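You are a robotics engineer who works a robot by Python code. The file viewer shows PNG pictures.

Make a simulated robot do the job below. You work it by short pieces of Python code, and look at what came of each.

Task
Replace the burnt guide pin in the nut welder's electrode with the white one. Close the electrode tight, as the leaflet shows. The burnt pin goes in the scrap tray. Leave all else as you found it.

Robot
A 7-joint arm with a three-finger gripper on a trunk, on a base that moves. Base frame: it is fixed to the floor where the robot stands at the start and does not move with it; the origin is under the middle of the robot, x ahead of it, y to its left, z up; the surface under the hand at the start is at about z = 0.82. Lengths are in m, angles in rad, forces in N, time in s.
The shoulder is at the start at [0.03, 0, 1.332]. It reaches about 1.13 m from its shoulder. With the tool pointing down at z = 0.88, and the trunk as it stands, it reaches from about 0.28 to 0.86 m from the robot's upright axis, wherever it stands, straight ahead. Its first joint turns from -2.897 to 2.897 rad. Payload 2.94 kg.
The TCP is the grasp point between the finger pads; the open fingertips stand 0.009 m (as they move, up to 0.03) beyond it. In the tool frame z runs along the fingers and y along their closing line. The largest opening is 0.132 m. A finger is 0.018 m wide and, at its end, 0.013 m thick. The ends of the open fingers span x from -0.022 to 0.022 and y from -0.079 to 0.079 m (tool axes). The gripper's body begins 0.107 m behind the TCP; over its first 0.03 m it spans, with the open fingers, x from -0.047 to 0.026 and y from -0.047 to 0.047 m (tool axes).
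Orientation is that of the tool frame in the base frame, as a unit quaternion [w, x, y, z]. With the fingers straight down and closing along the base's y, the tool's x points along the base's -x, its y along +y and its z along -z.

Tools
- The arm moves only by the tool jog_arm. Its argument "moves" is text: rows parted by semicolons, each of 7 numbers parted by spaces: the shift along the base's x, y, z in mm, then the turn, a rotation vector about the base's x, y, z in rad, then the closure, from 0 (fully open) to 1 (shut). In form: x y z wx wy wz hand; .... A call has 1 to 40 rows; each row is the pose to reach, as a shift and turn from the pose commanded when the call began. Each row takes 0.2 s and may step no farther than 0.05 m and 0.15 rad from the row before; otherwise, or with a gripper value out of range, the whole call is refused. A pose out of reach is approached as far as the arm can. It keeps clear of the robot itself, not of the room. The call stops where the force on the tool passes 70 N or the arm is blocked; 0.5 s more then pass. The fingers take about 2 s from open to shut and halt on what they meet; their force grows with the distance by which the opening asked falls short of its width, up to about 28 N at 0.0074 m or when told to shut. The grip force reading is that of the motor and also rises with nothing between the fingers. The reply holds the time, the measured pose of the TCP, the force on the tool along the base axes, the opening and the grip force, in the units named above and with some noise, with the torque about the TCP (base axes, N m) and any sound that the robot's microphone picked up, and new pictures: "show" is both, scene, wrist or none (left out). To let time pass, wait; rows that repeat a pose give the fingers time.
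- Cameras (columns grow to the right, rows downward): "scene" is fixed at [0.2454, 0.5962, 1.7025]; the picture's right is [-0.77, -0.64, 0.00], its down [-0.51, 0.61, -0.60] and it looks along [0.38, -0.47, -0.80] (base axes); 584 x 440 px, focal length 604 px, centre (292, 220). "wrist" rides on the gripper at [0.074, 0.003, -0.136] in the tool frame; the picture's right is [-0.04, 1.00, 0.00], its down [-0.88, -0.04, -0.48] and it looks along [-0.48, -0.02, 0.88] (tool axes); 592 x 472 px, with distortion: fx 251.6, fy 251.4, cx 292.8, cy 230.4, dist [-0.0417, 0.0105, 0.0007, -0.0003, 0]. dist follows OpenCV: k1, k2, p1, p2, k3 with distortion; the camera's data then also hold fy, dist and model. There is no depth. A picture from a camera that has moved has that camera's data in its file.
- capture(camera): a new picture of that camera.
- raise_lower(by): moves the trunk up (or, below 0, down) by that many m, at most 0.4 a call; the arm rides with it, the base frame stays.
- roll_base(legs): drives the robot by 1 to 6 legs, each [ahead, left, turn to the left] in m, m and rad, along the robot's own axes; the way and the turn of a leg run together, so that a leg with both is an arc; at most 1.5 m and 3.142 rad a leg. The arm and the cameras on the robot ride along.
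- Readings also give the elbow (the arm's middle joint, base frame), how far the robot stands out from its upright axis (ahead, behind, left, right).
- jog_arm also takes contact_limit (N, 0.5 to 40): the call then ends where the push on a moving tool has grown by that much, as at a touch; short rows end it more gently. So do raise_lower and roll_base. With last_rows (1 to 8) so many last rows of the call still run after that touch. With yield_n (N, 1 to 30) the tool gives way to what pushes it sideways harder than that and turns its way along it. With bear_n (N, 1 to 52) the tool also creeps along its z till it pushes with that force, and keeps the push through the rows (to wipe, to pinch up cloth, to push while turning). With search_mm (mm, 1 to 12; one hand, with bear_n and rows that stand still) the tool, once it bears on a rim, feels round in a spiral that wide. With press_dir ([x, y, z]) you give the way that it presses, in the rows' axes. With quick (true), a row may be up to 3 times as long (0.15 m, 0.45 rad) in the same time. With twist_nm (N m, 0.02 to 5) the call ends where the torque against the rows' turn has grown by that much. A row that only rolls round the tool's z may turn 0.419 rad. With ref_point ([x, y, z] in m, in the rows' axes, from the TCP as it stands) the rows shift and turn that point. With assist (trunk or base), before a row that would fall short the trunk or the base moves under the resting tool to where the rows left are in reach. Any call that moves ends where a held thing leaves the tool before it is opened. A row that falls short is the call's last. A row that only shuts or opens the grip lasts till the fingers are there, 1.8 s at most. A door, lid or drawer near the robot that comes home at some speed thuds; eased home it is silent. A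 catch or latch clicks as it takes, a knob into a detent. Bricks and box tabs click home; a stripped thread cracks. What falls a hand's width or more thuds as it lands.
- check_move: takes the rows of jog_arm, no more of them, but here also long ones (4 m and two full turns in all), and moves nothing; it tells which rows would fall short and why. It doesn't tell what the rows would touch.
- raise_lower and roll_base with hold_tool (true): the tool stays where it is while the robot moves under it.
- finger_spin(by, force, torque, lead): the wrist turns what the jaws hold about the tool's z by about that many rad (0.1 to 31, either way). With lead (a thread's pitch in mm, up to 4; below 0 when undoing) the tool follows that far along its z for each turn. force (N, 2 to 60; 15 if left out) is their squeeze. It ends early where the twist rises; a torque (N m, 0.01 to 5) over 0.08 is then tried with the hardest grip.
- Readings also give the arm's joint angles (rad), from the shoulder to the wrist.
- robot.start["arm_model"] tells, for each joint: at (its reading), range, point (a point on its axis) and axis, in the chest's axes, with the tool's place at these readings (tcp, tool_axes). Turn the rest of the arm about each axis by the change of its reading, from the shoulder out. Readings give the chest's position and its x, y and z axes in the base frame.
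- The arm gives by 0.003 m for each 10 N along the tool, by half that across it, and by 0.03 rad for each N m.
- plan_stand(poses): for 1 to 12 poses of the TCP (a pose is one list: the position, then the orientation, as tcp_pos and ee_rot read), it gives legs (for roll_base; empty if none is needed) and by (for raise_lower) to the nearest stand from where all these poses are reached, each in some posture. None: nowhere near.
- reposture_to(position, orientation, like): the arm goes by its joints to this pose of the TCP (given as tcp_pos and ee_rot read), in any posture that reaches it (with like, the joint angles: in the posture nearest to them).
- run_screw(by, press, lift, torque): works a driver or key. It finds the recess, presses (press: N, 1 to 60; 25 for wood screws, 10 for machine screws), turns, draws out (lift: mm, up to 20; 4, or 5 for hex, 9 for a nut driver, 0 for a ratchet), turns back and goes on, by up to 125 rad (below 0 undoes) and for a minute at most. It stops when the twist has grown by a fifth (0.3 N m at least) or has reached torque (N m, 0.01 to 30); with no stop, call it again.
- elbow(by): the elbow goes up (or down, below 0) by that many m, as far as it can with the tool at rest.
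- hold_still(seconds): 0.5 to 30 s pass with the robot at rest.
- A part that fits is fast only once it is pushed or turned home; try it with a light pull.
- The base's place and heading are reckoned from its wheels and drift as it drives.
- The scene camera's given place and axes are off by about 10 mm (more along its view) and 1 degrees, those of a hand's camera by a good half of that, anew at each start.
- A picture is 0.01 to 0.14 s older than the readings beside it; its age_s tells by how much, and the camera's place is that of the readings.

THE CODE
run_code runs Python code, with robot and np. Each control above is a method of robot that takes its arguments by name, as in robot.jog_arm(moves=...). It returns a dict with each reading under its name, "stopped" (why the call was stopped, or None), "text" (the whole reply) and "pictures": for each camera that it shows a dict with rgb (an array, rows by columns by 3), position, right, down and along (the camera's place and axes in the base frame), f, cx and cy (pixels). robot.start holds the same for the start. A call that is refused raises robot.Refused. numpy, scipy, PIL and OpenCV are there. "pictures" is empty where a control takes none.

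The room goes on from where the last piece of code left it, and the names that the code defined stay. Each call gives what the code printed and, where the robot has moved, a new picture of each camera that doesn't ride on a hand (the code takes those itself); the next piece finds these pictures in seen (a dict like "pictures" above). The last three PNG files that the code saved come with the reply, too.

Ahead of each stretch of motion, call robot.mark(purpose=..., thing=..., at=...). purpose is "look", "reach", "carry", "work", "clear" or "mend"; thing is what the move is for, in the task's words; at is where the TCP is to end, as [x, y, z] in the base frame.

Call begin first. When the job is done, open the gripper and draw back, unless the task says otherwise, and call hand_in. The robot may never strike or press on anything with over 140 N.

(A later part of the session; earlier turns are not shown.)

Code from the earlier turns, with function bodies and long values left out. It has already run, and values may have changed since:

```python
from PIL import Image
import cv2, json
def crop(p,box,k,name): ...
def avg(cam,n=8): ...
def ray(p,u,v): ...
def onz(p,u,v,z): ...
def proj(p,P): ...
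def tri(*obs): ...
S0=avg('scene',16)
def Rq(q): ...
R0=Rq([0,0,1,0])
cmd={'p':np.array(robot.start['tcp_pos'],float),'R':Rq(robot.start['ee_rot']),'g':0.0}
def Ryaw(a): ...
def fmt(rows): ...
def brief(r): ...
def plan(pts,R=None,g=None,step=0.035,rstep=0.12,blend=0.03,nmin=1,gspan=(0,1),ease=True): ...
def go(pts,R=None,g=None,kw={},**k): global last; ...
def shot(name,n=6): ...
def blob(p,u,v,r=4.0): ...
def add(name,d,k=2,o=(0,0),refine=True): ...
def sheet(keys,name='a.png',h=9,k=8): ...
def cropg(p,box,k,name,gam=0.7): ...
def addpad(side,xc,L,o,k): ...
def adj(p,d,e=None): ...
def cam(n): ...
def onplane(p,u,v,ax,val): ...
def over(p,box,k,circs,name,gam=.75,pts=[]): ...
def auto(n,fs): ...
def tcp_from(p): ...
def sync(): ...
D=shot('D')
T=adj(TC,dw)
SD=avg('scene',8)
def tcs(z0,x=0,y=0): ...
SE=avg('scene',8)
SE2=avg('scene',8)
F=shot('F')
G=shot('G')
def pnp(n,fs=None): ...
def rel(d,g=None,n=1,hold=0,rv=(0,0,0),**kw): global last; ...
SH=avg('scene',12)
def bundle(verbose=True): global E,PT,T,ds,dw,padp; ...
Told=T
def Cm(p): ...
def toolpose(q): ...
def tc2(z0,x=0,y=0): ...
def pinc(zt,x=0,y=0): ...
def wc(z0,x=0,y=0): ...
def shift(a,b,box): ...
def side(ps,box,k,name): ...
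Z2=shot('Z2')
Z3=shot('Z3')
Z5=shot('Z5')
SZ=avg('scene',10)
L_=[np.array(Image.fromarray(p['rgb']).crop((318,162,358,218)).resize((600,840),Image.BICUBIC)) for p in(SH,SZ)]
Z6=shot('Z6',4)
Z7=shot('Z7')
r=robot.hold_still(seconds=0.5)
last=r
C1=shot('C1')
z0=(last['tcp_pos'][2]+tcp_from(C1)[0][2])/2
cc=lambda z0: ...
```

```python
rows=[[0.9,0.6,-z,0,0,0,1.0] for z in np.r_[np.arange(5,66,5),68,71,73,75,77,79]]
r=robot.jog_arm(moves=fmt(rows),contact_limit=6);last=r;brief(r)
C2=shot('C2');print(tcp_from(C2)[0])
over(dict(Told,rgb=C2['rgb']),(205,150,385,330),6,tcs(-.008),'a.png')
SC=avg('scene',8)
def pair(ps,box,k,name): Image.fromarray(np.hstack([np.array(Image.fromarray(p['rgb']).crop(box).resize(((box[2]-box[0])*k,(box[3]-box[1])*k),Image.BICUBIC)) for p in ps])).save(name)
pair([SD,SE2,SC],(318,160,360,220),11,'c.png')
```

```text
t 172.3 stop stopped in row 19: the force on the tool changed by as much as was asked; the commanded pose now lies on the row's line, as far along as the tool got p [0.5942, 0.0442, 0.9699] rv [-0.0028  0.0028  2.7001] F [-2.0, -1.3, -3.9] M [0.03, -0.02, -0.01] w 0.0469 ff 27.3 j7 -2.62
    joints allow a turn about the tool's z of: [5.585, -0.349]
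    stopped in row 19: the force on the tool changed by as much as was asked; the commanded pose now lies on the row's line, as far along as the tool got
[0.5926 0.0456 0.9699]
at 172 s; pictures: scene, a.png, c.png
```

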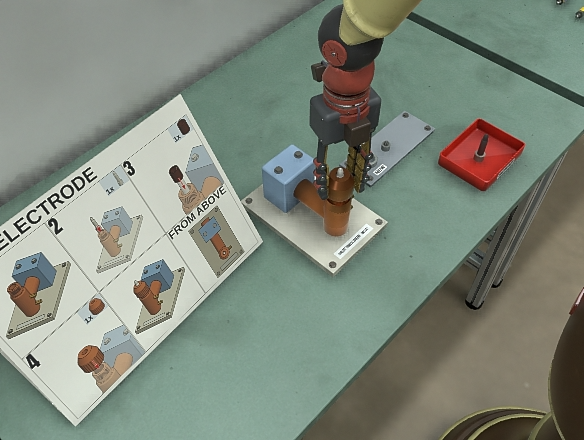

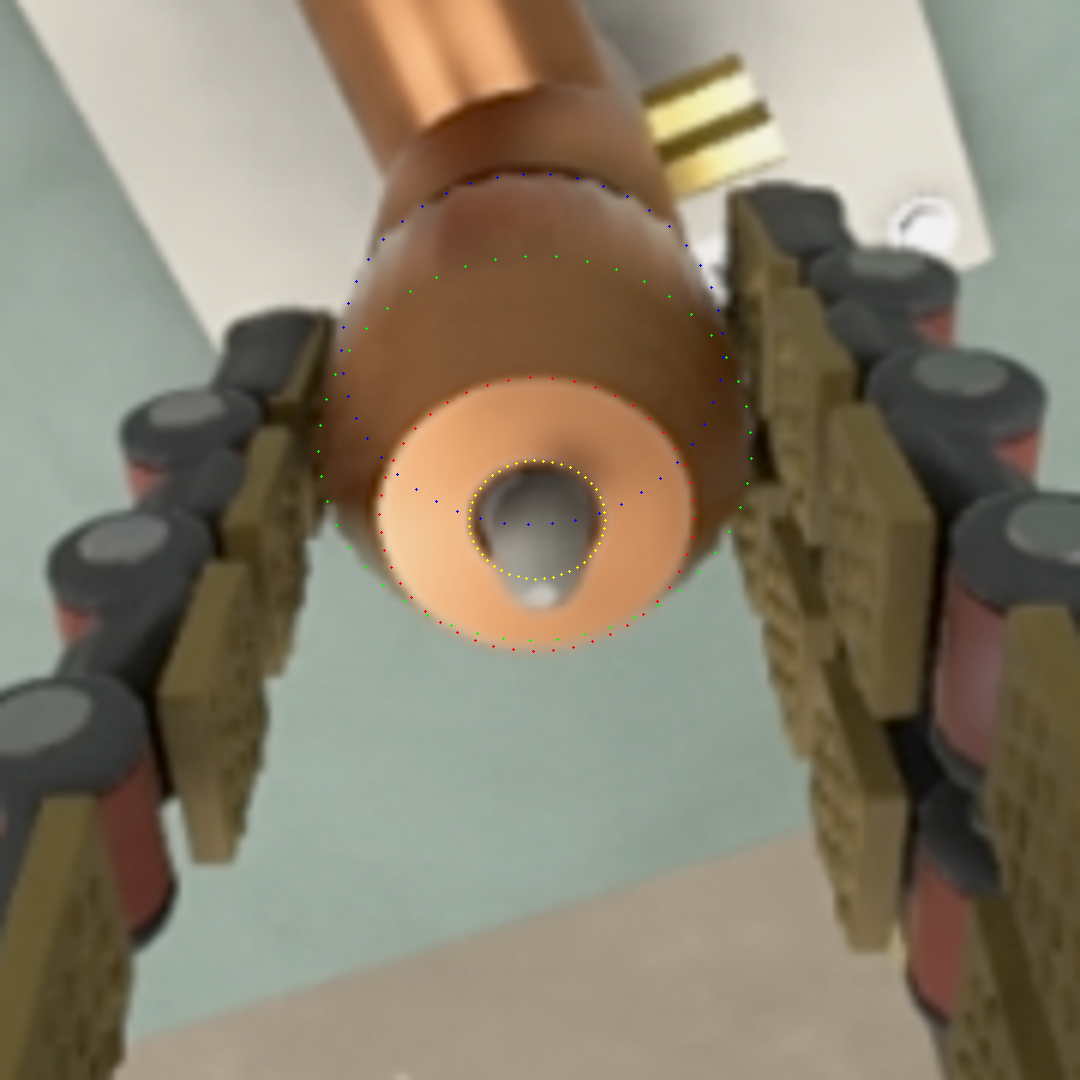

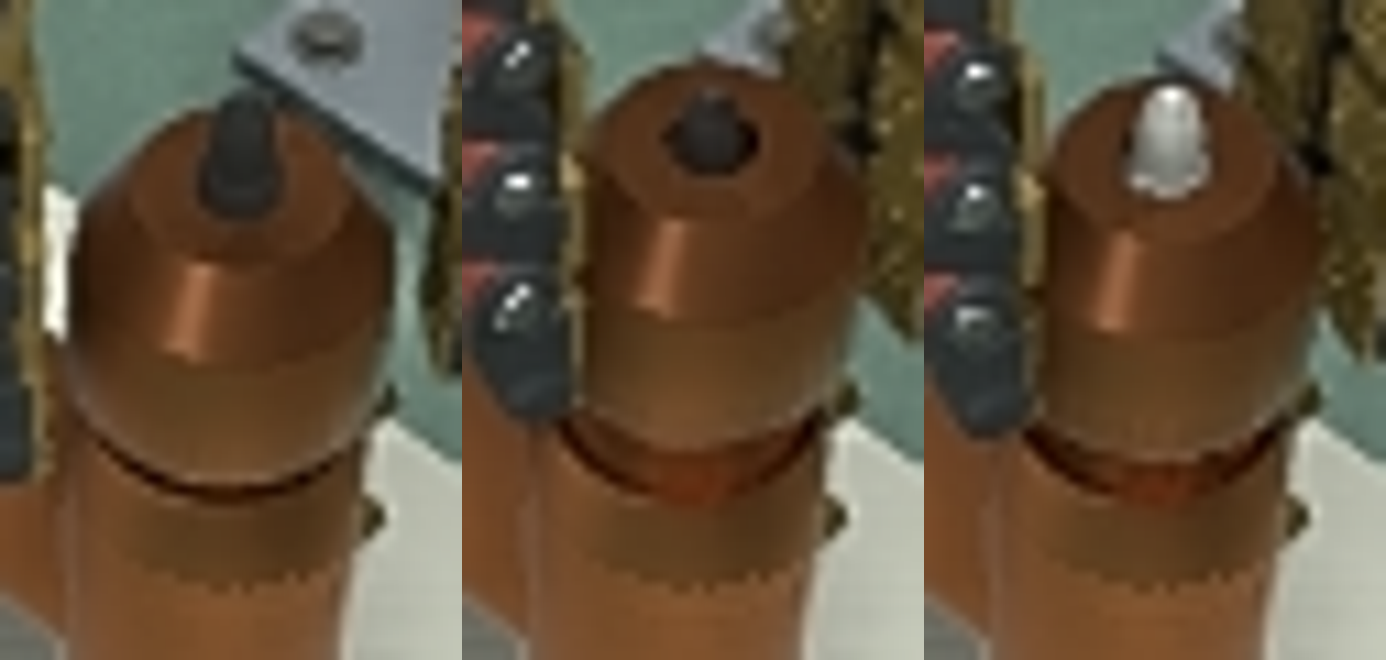

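```python
robot.mark(purpose='work',thing='electrode cap',at=[0.5936,0.0452,0.963])
rows=[[-0.3,-0.2,0,0,0,-a,1.0] for a in np.r_[0.1,0.3,np.arange(0.6,5.2,0.35),5.3]]
r=robot.jog_arm(moves=fmt(rows),bear_n=6,twist_nm=0.5);last=r;brief(r)
C3=shot('C3');print(tcp_from(C3)[0])
over(dict(Told,rgb=C3['rgb']),(205,150,385,330),6,tcs(-.008),'a.png')
SC2=avg('scene',8);pair([SD,SC,SC2],(318,160,360,220),11,'c.png')
```

```text
t 176.4 stop None p [0.5942, 0.0448, 0.9677] rv [ 0.0027 -0.0027 -2.6031] F [2.2, 1.5, 3.7] M [0.03, -0.01, 0.06] w 0.0469 ff 27.4 j7 2.677
    joints allow a turn about the tool's z of: [0.175, -5.585]
[0.5928 0.045  0.9691]
at 176 s; pictures: scene, a.png, c.png
```

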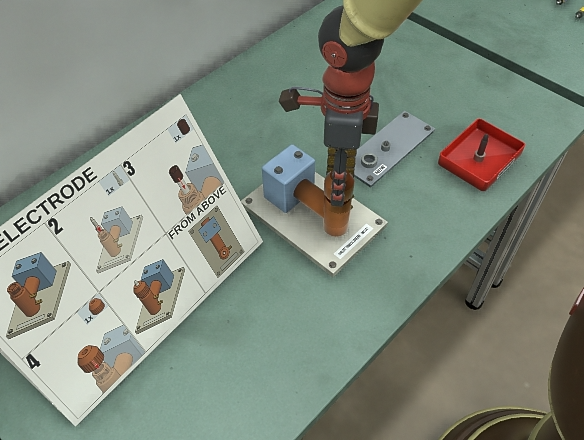

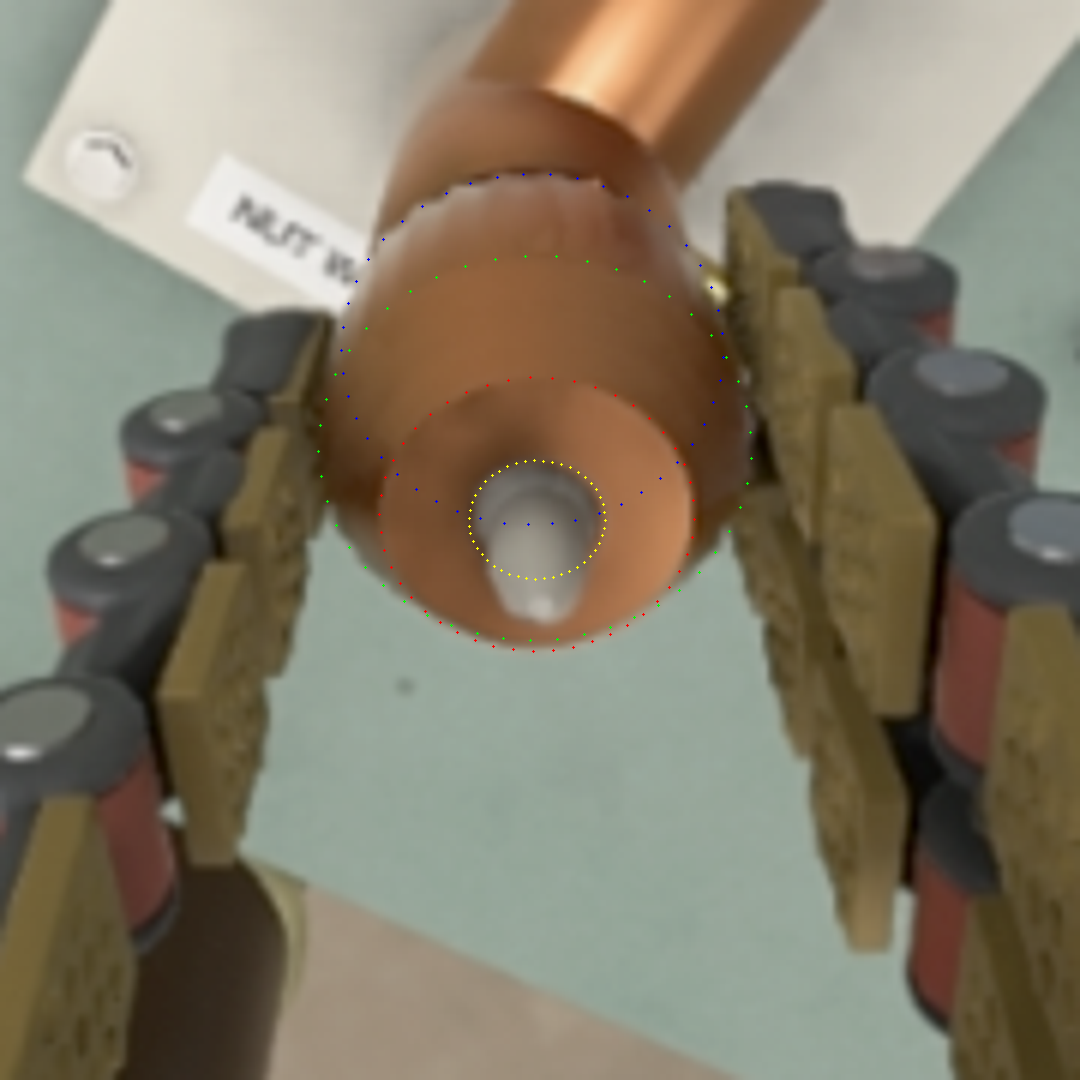

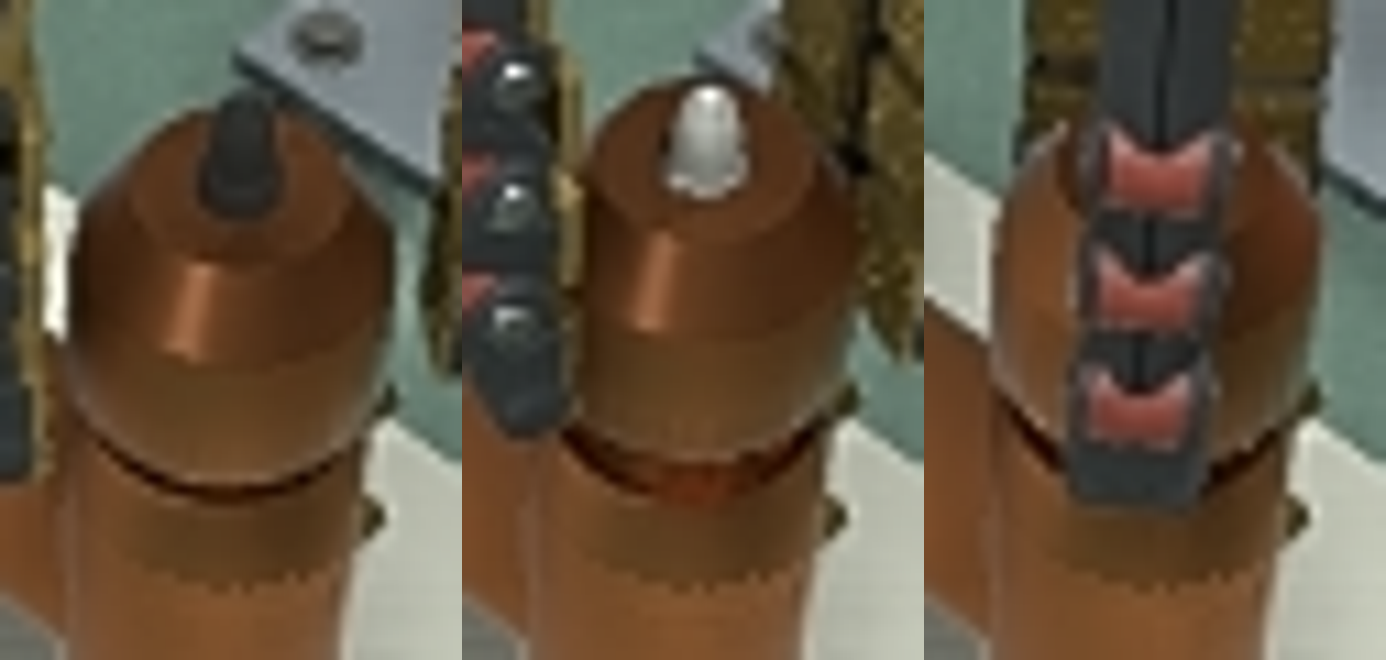

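```python
r=robot.finger_spin(by=25,force=20,torque=1.0,lead=2.0);last=r;brief(r)
C4=shot('C4');print(tcp_from(C4)[0])
over(dict(Told,rgb=C4['rgb']),(205,150,385,330),6,tcs(-.008),'a.png')
SC3=avg('scene',10);pair([SD,SE,SC3],(318,160,360,220),11,'c.png')
```

```text
t 249.8 stop None p [0.5938, 0.0468, 0.9646] rv [-0.0022  0.0155 -1.5524] F [-0.6, -0.4, -0.3] M [0.0, 0.02, -0.01] w 0.0708 ff 0.0 j7 1.613
    mean force: [0.24, 2.44, 0.64]
    fingers rolled: 17.785
    strokes: 12
[0.593  0.0436 0.9655]
at 250 s; pictures: scene, a.png, c.png
```

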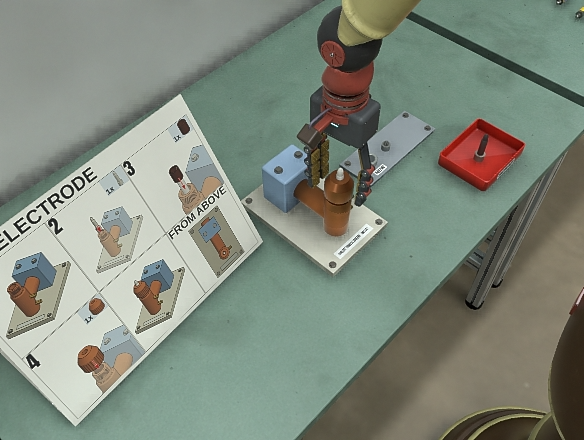

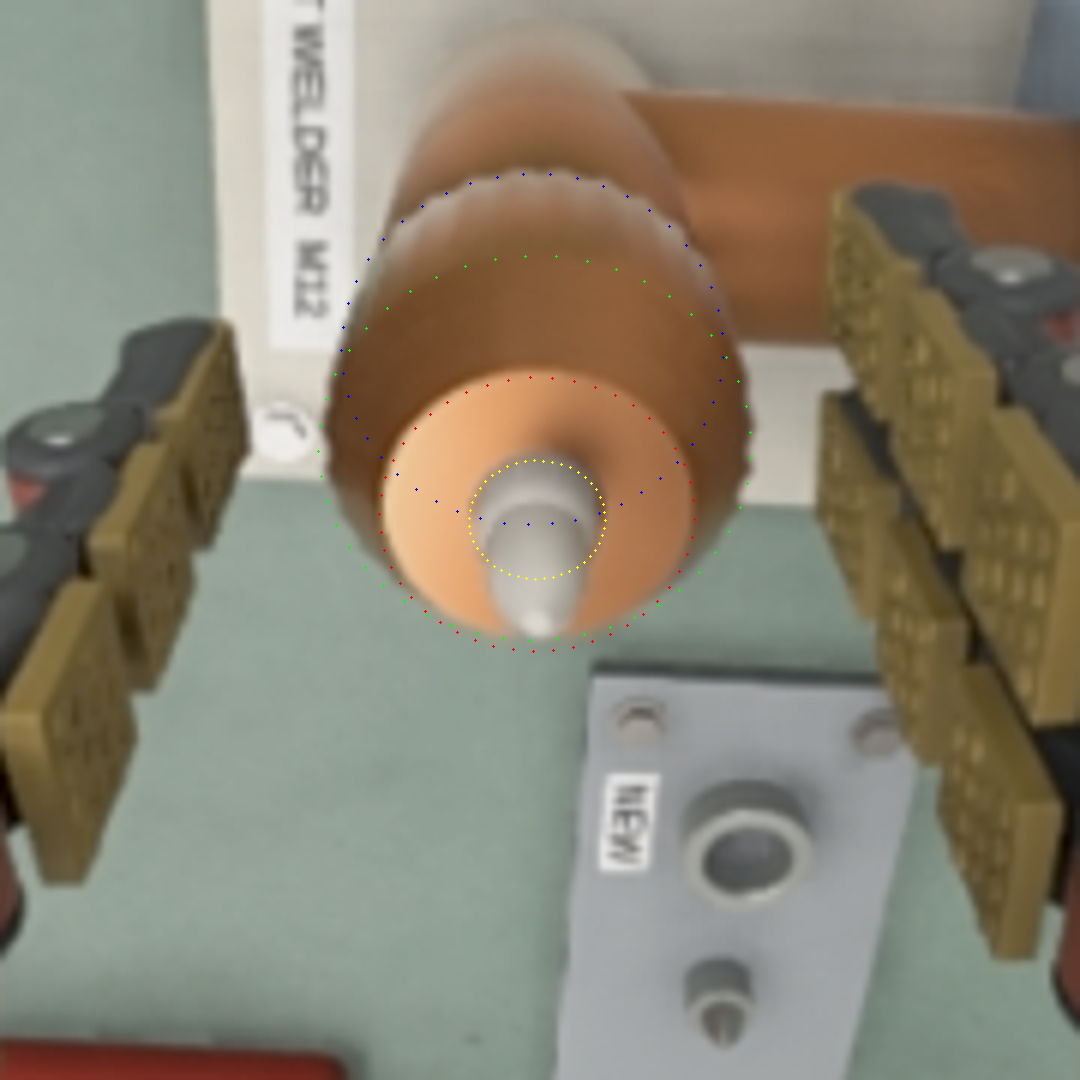

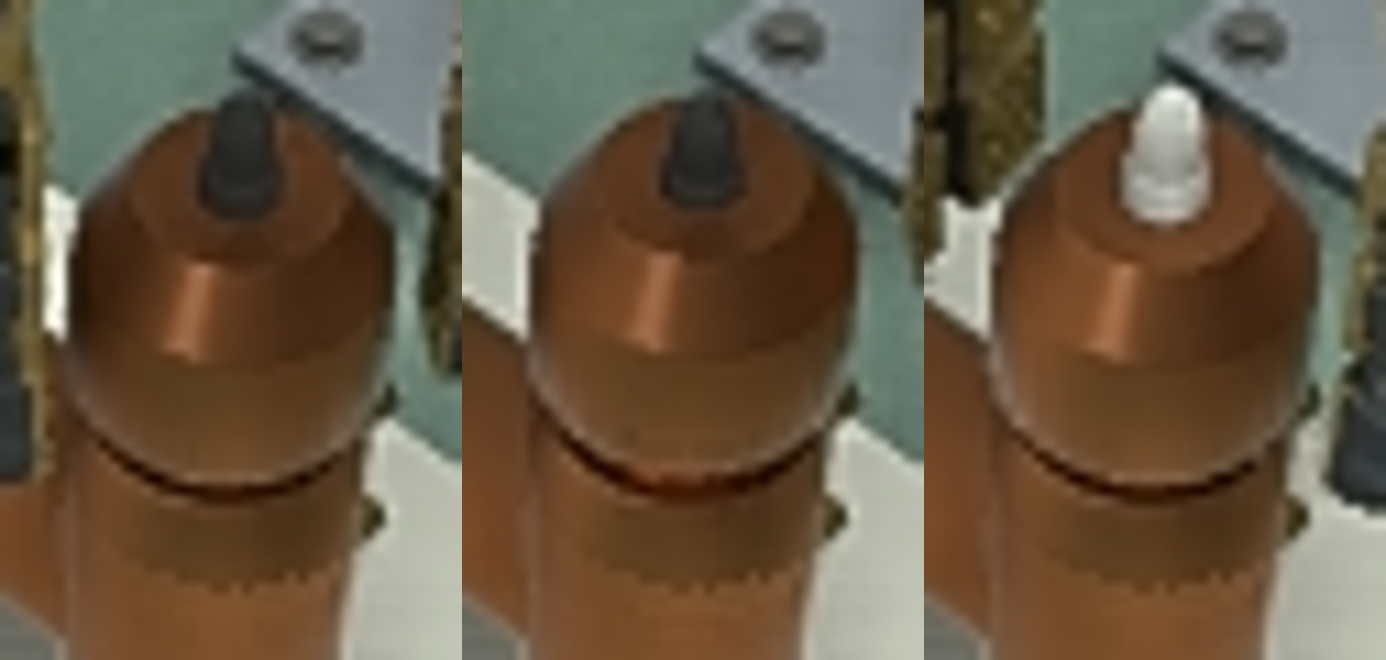

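```python
print(shift(SD,SC3,(328,182,352,204)),shift(SD,SE,(328,182,352,204)))
r=robot.finger_spin(by=4,force=28,torque=1.0,lead=2.0);last=r;print(r['text'])
C5=shot('C5');print(tcp_from(C5)[0])
over(dict(Told,rgb=C5['rgb']),(205,150,385,330),6,tcs(-.008),'a.png')
SC4=avg('scene',10);pair([SD,SC3,SC4],(318,160,360,220),11,'c.png')
```

```text
(array([0.1181, 0.0031]), 0.8022157923914518) (array([-0.0493, -0.6556]), 0.870683358144696)
time_s: 270.6
tcp_pos: [0.592, 0.0476, 0.9684]
ee_rot: [-0.009, 0.615, 0.788, -0.003]
contact_force: [0.1, -0.2, 0.1]
mean force: [0.68, -0.99, 0.07]
moment: [-0.01, 0.0, -0.03]
grip_width: 0.0708
finger_force: 0.1
joint angles: [-0.077, 0.478, 0.682, 1.471, 0.019, 0.52, 1.384]
elbow: [0.3511, 0.0262, 1.5811]
trunk travel left (down, up): [-0.396, 0.144]
robot x, y, heading: [0.0029, -0.0022, -0.001]
stands out: [0.653, 0.27, 0.292, 0.27]
chest position: [0.0061, 0.0023, 1.3301]
chest axes: [[1.0, 0.0001, -0.0053], [-0.0001, 1.0, -0.0013], [0.0053, 0.0013, 1.0]]
fingers rolled: 3.997
strokes: 4
[0.5923 0.0449 0.9687]
at 271 s; pictures: scene, a.png, c.png
```

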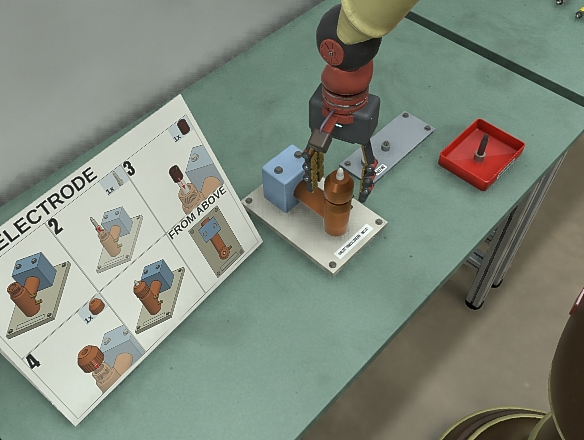

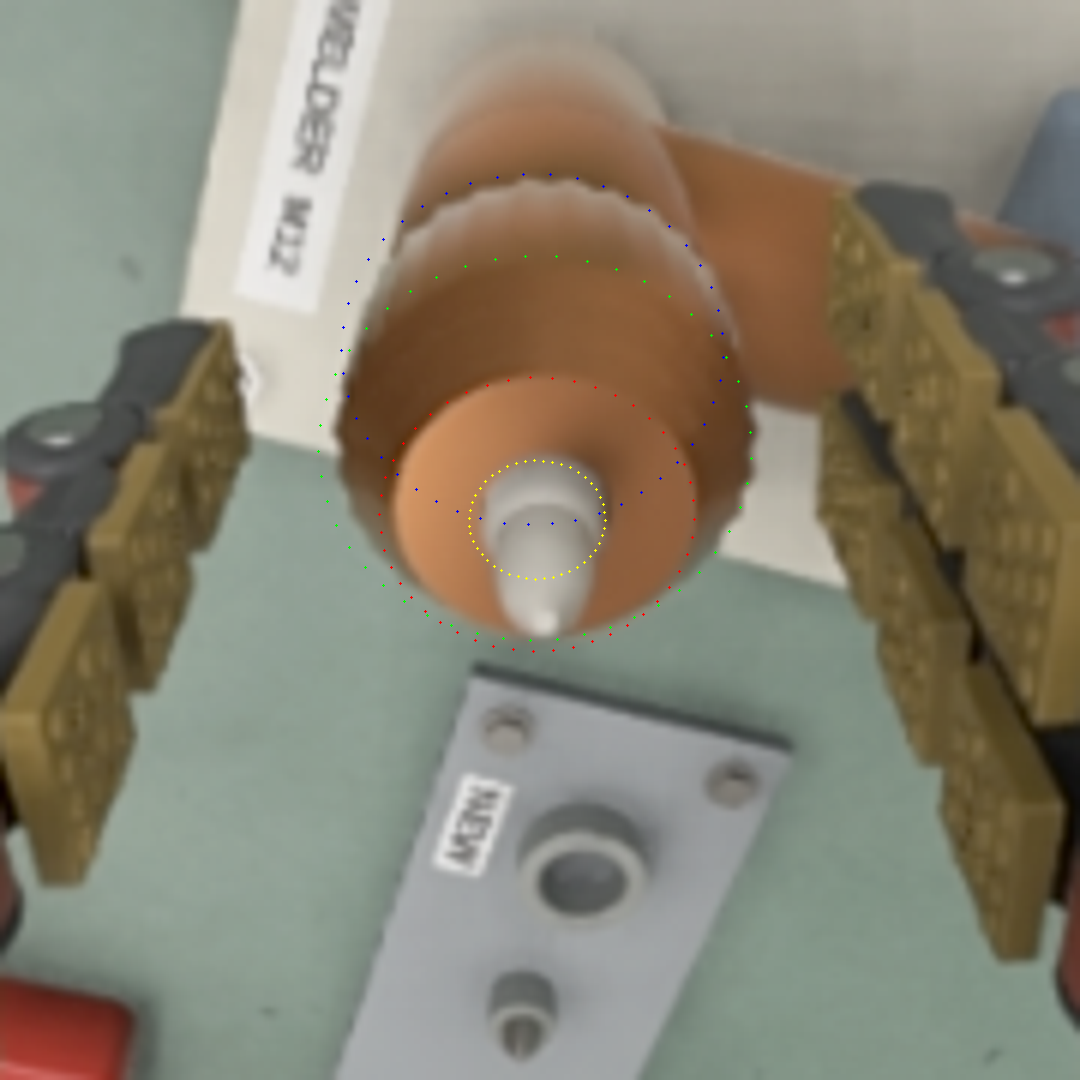

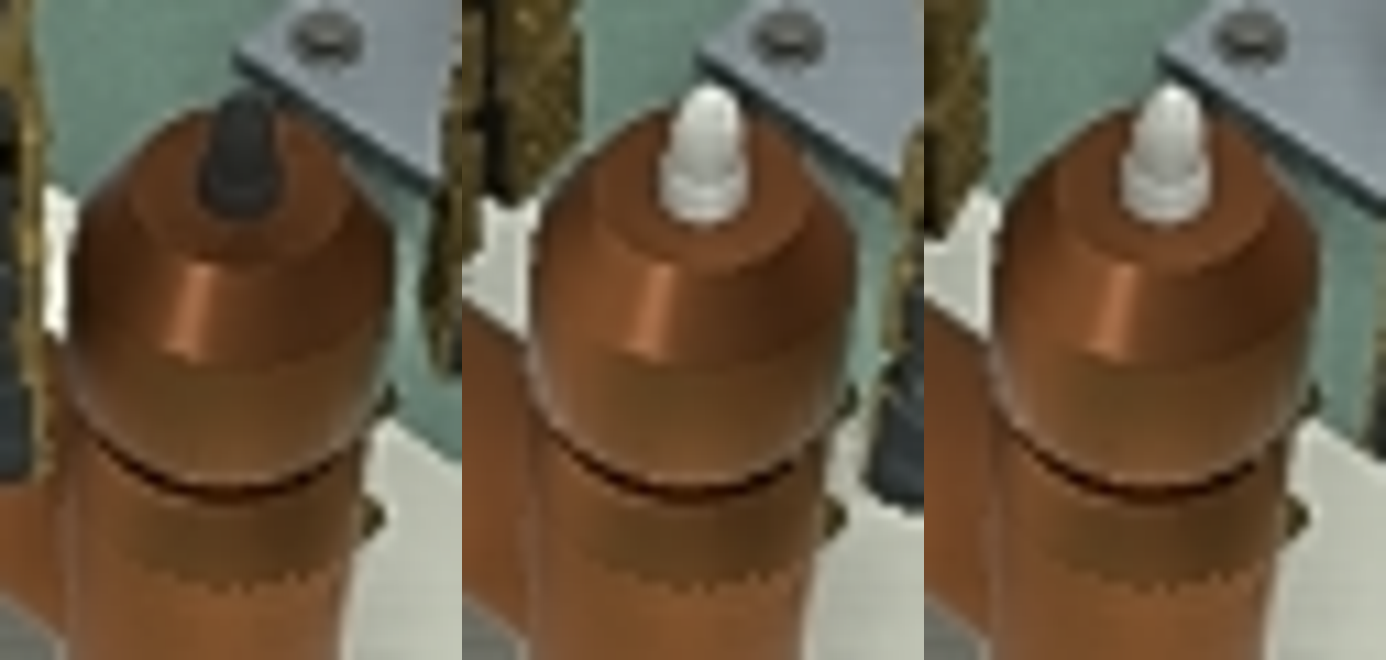

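```python
print(shift(SC3,SC4,(328,182,352,204)),shift(S0,SC4,(330,184,348,208)),shift(S0,SC3,(330,184,348,208)))
Ra=Rq(last['ee_rot']);tb,Rb=tcp_from(C5);print(Ra.apply([0,0,1]),Rb.apply([0,0,1]),(Ra*R0.inv()).as_rotvec())
ct=onz(Told,205+546/6-.5,150+510/6-.5,-.008+.0055);print(ct,Ra.apply(ct))
```

```text
(array([-0.0983, -0.0146]), 0.9897391722070361) (array([0.0173, 0.0103]), 0.987537721257418) (array([0.0082, 0.0187]), 0.986454697889586)
[-0.0179  0.0063 -0.9998] [-0.0178  0.0055 -0.9998] [-0.0065  0.0194 -1.3254]
[-0.0019  0.0009 -0.0025] [ 0.0014 -0.0016  0.0025]
at 271 s; pictures: none, as the robot has not moved
```

```python
robot.mark(purpose='work',thing='electrode cap',at=[0.5936,0.0452,0.9625])
cmd.update(p=np.array([0.5922,0.0468,0.9685]),g=0.47)
rel([1.4,-1.6,-6],g=0.57,n=2,rv=(-0.006,-0.0179,0))
C6=shot('C6',6)
rel([0,0,0],g=1.0,hold=1)
r=rel([0,0,0],n=6,hold=1,rv=(0,0,-0.24),twist_nm=1.0)
C7=shot('C7',6)
over(dict(Told,rgb=C6['rgb']),(205,150,385,330),6,tcs(-.008),'a.png');over(dict(Told,rgb=C7['rgb']),(205,150,385,330),6,tcs(-.008),'b.png')
```

```text
t 271.6 stop None p [0.5929, 0.043, 0.9628] rv [ 0.0065  0.0022 -1.3242] F [-0.1, 0.1, 0.4] M [0.02, 0.0, 0.01] w 0.0572 ff 0.0 j7 1.388
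    joints allow a turn about the tool's z of: [1.571, -4.363]
t 272.7 stop None p [0.5931, 0.0454, 0.9639] rv [ 0.0043  0.     -1.3242] F [0.0, 0.9, 1.9] M [-0.01, -0.04, -0.03] w 0.0471 ff 27.7 j7 1.393
    mean force: [0.51, 0.63, 1.59]
    joints allow a turn about the tool's z of: [1.571, -4.363]
t 274.3 stop None p [0.594, 0.0461, 0.9629] rv [ 0.0111  0.0022 -1.551 ] F [1.8, 6.3, -0.7] M [0.14, -0.08, 0.54] w 0.0469 ff 27.7 j7 1.606
    joints allow a turn about the tool's z of: [1.222, -4.538]
at 274 s; pictures: scene, a.png, b.png
```

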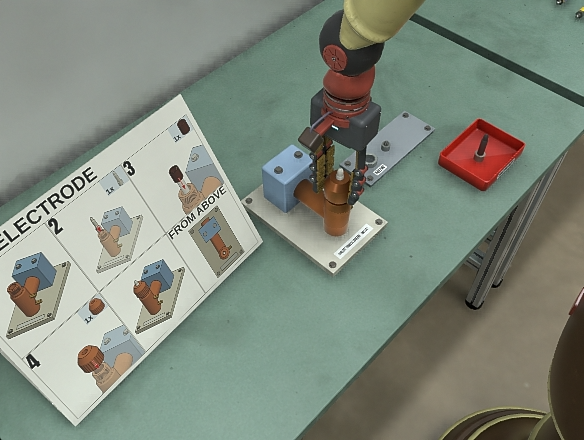

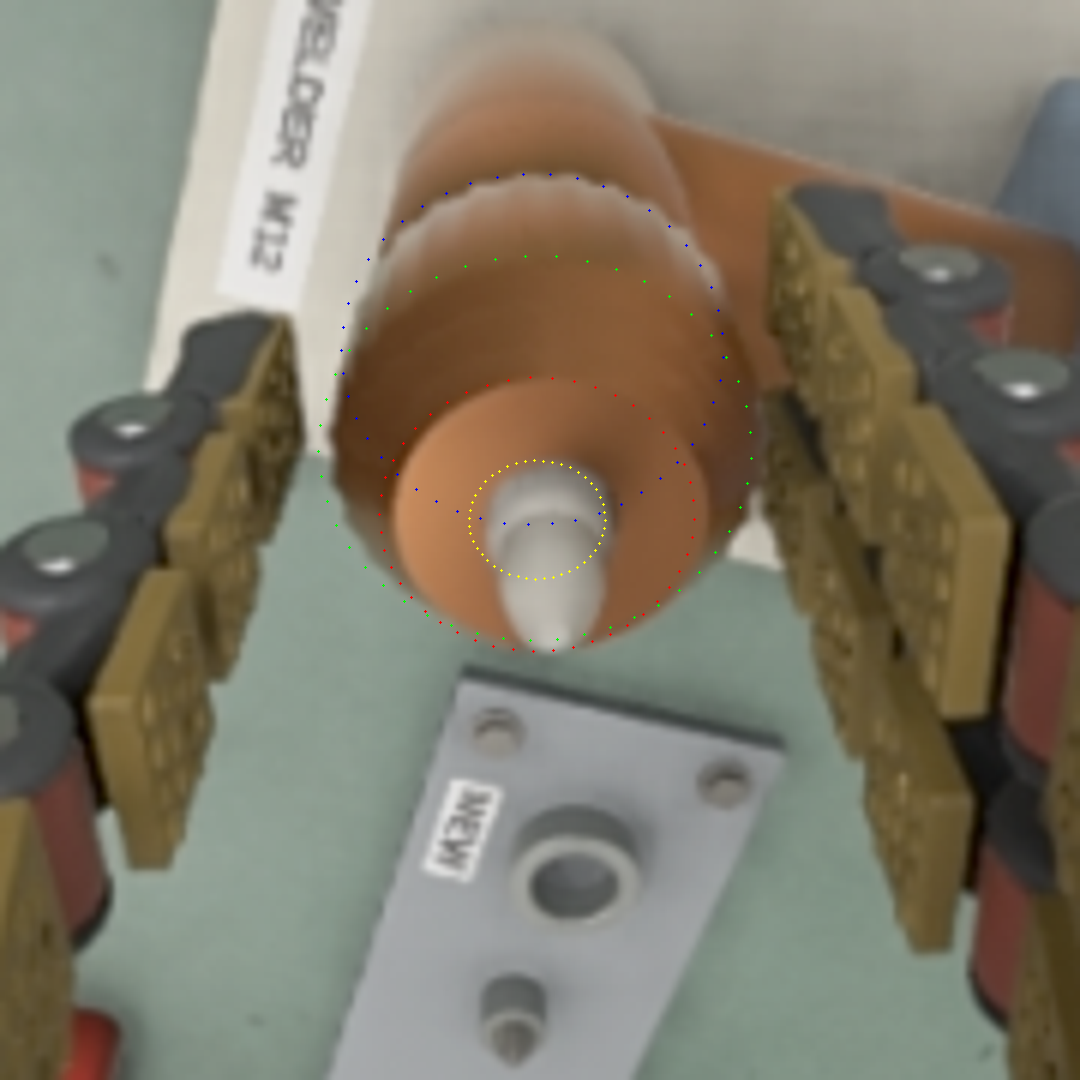

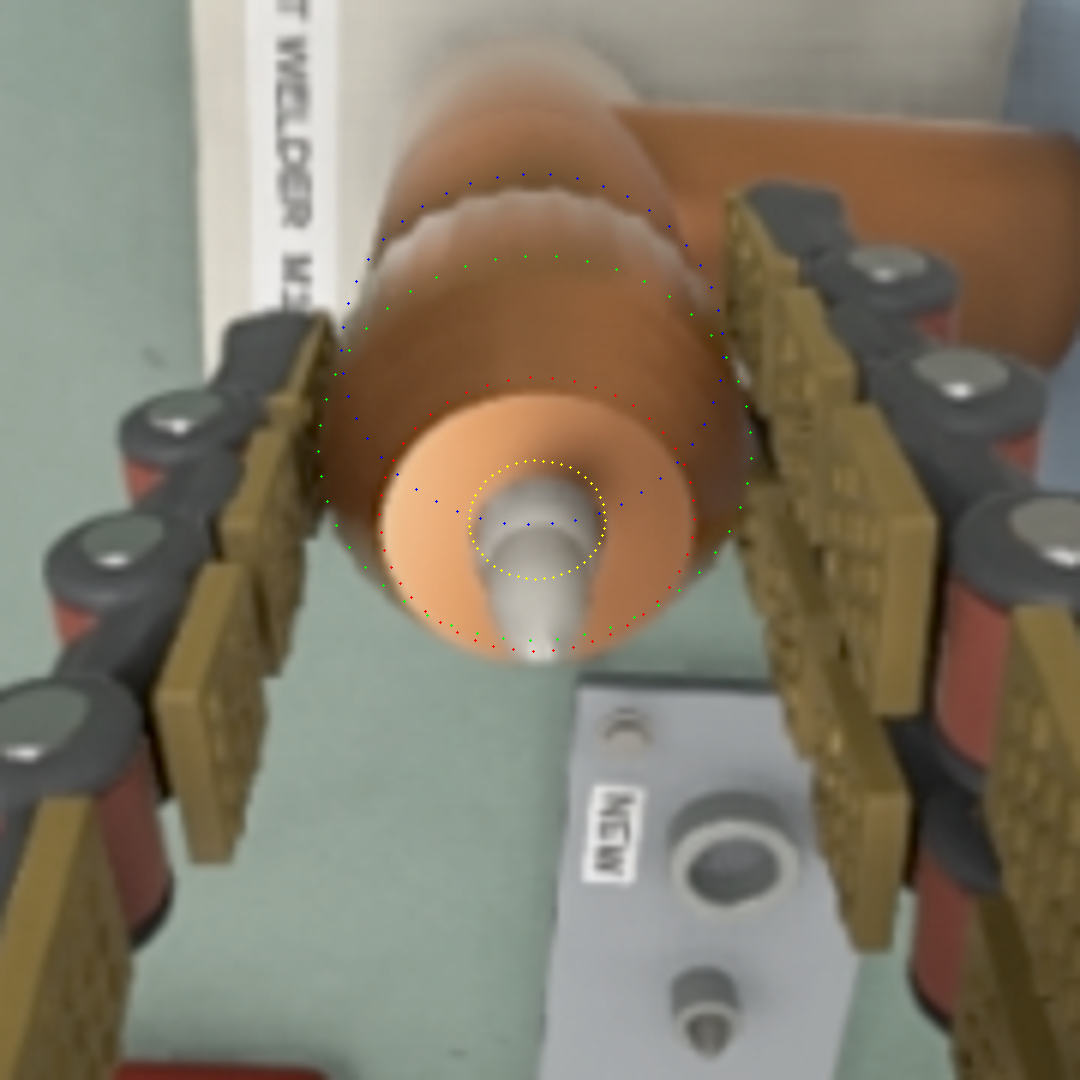

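```python
def knurl(p,uv,zt):
    c=onz(Told,205+uv[0]/6-.5,150+uv[1]/6-.5,zt);g=cv2.cvtColor(p['rgb'],cv2.COLOR_RGB2GRAY).astype(np.float32)
    a=np.linspace(-.75,.75,400);R=tcp_from(p)[1];x=R.apply([1,0,0]);w=np.arctan2(x[1],x[0])-a
    zs=np.linspace(.028,.050,40);I=[]
    for z in zs:
        q=proj(Told,np.stack([c[0]+.0235*np.cos(a),c[1]+.0235*np.sin(a),zt+z+0*a],1)).astype(np.float32)
        I.append(cv2.remap(g,q[None,:,0],q[None,:,1],cv2.INTER_CUBIC)[0])
    I=np.array(I);s=I[14:32].mean(0);s=(s-np.polyval(np.polyfit(a,s,6),a))*np.hanning(400)
    return {n:(round(abs((s*np.exp(-1j*n*w)).sum())),round(float(np.angle((s*np.exp(-1j*n*w)).sum())),2)) for n in(28,30,32,36,40)}
for n,p,uv,zt in(('D',D,(539,520),-.008),('C4',C4,(539,509),-.006),('C5',C5,(546,510),-.0025),('C6',C6,(551,520),-.008),('C7',C7,(538,534),-.008)): print(n,knurl(p,uv,zt))
```

```text
D {28: (585, 2.77), 30: (437, -2.0), 32: (217, -0.6), 36: (84, 1.07), 40: (77, -1.13)}
C4 {28: (531, -1.54), 30: (442, 1.52), 32: (255, -1.67), 36: (25, 0.58), 40: (30, 0.41)}
C5 {28: (575, -1.28), 30: (453, 1.46), 32: (260, -1.98), 36: (47, -1.68), 40: (34, 2.08)}
C6 {28: (546, -2.04), 30: (423, 0.63), 32: (204, -2.85), 36: (125, -1.26), 40: (95, -1.93)}
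C7 {28: (461, -2.17), 30: (395, 0.82), 32: (222, -2.44), 36: (27, 0.04), 40: (7, 0.56)}
at 274 s; pictures: none, as the robot has not moved
```

```python
robot.mark(purpose='clear',thing='electrode cap',at=[0.50,-0.04,1.13])
rel([0,0,0],g=0.45)
cmd['R']=Ryaw(-1.56)
go([cmd['p']+[0,0,0.13],[0.50,-0.04,1.13]],g=0.0,blend=.06,step=.04,gspan=(.15,.9))
SF2=avg('scene',12);WF=shot('WF')
pair([S0,SF2],(235,95,535,285),2,'a.png');pair([S0,SF2],(315,160,365,240),11,'b.png');crop(WF,(0,0,592,472),2,'c.png')
print('tray',shift(S0,SF2,(432,150,470,195)),'leaflet',shift(S0,SF2,(60,150,230,350)),'cap',shift(S0,SF2,(330,184,348,208)))
```

```text
t 276.1 stop None p [0.5943, 0.0465, 0.9632] rv [ 0.0111  0.0022 -1.5482] F [-0.1, 1.1, -0.1] M [-0.03, -0.01, -0.01] w 0.0729 ff 0.0 j7 1.607
    mean force: [0.57, 0.24, 0.12]
    joints allow a turn about the tool's z of: [1.222, -4.538]
t 278.3 stop None p [0.5002, -0.041, 1.13] rv [ 0.0089  0.     -1.568 ] F [0.1, 0.1, 0.2] M [-0.01, 0.0, 0.0] w 0.1321 ff 0.1 j7 1.463
    joints allow a turn about the tool's z of: [1.396, -4.363]
tray (array([-0.1292, -0.198 ]), 0.9870921612346788) leaflet (array([-0.002 , -0.0005]), 0.9995504478514018) cap (array([0.0283, 0.0215]), 0.990542358705817)
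at 278 s; pictures: scene, a.png, b.png, c.png
```

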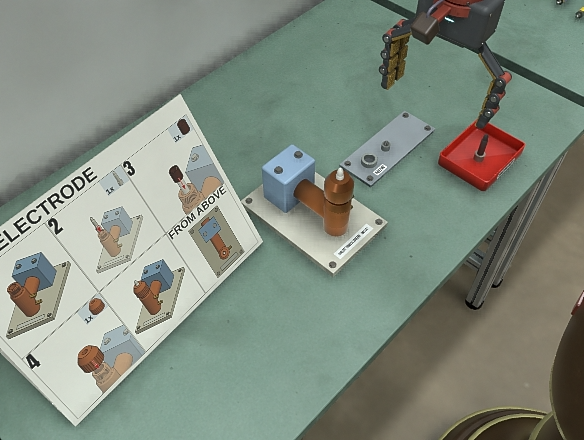

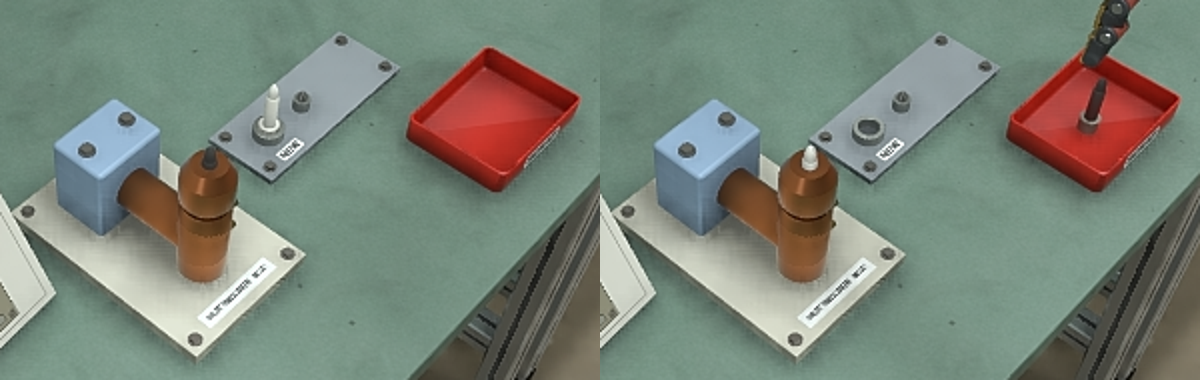

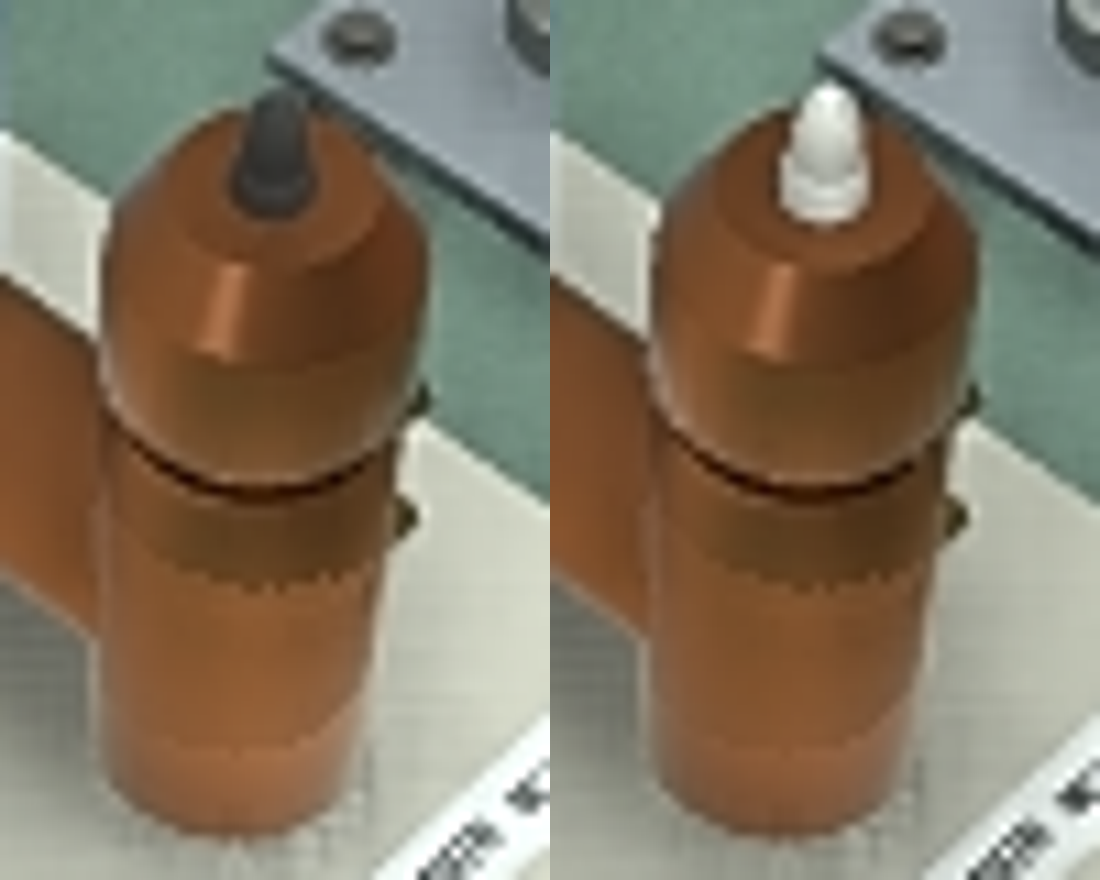

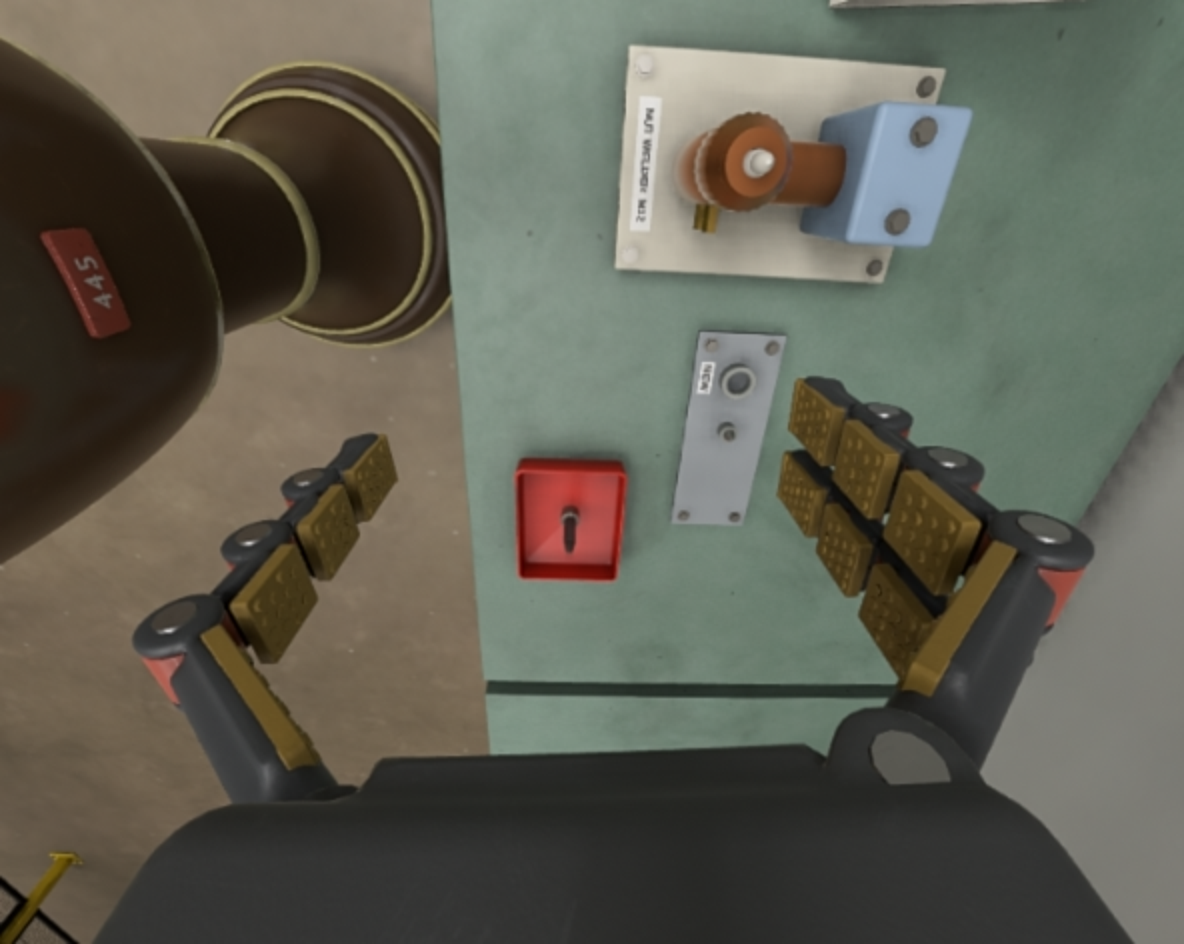

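Request:
hand_in()

```text
Handed in.
```

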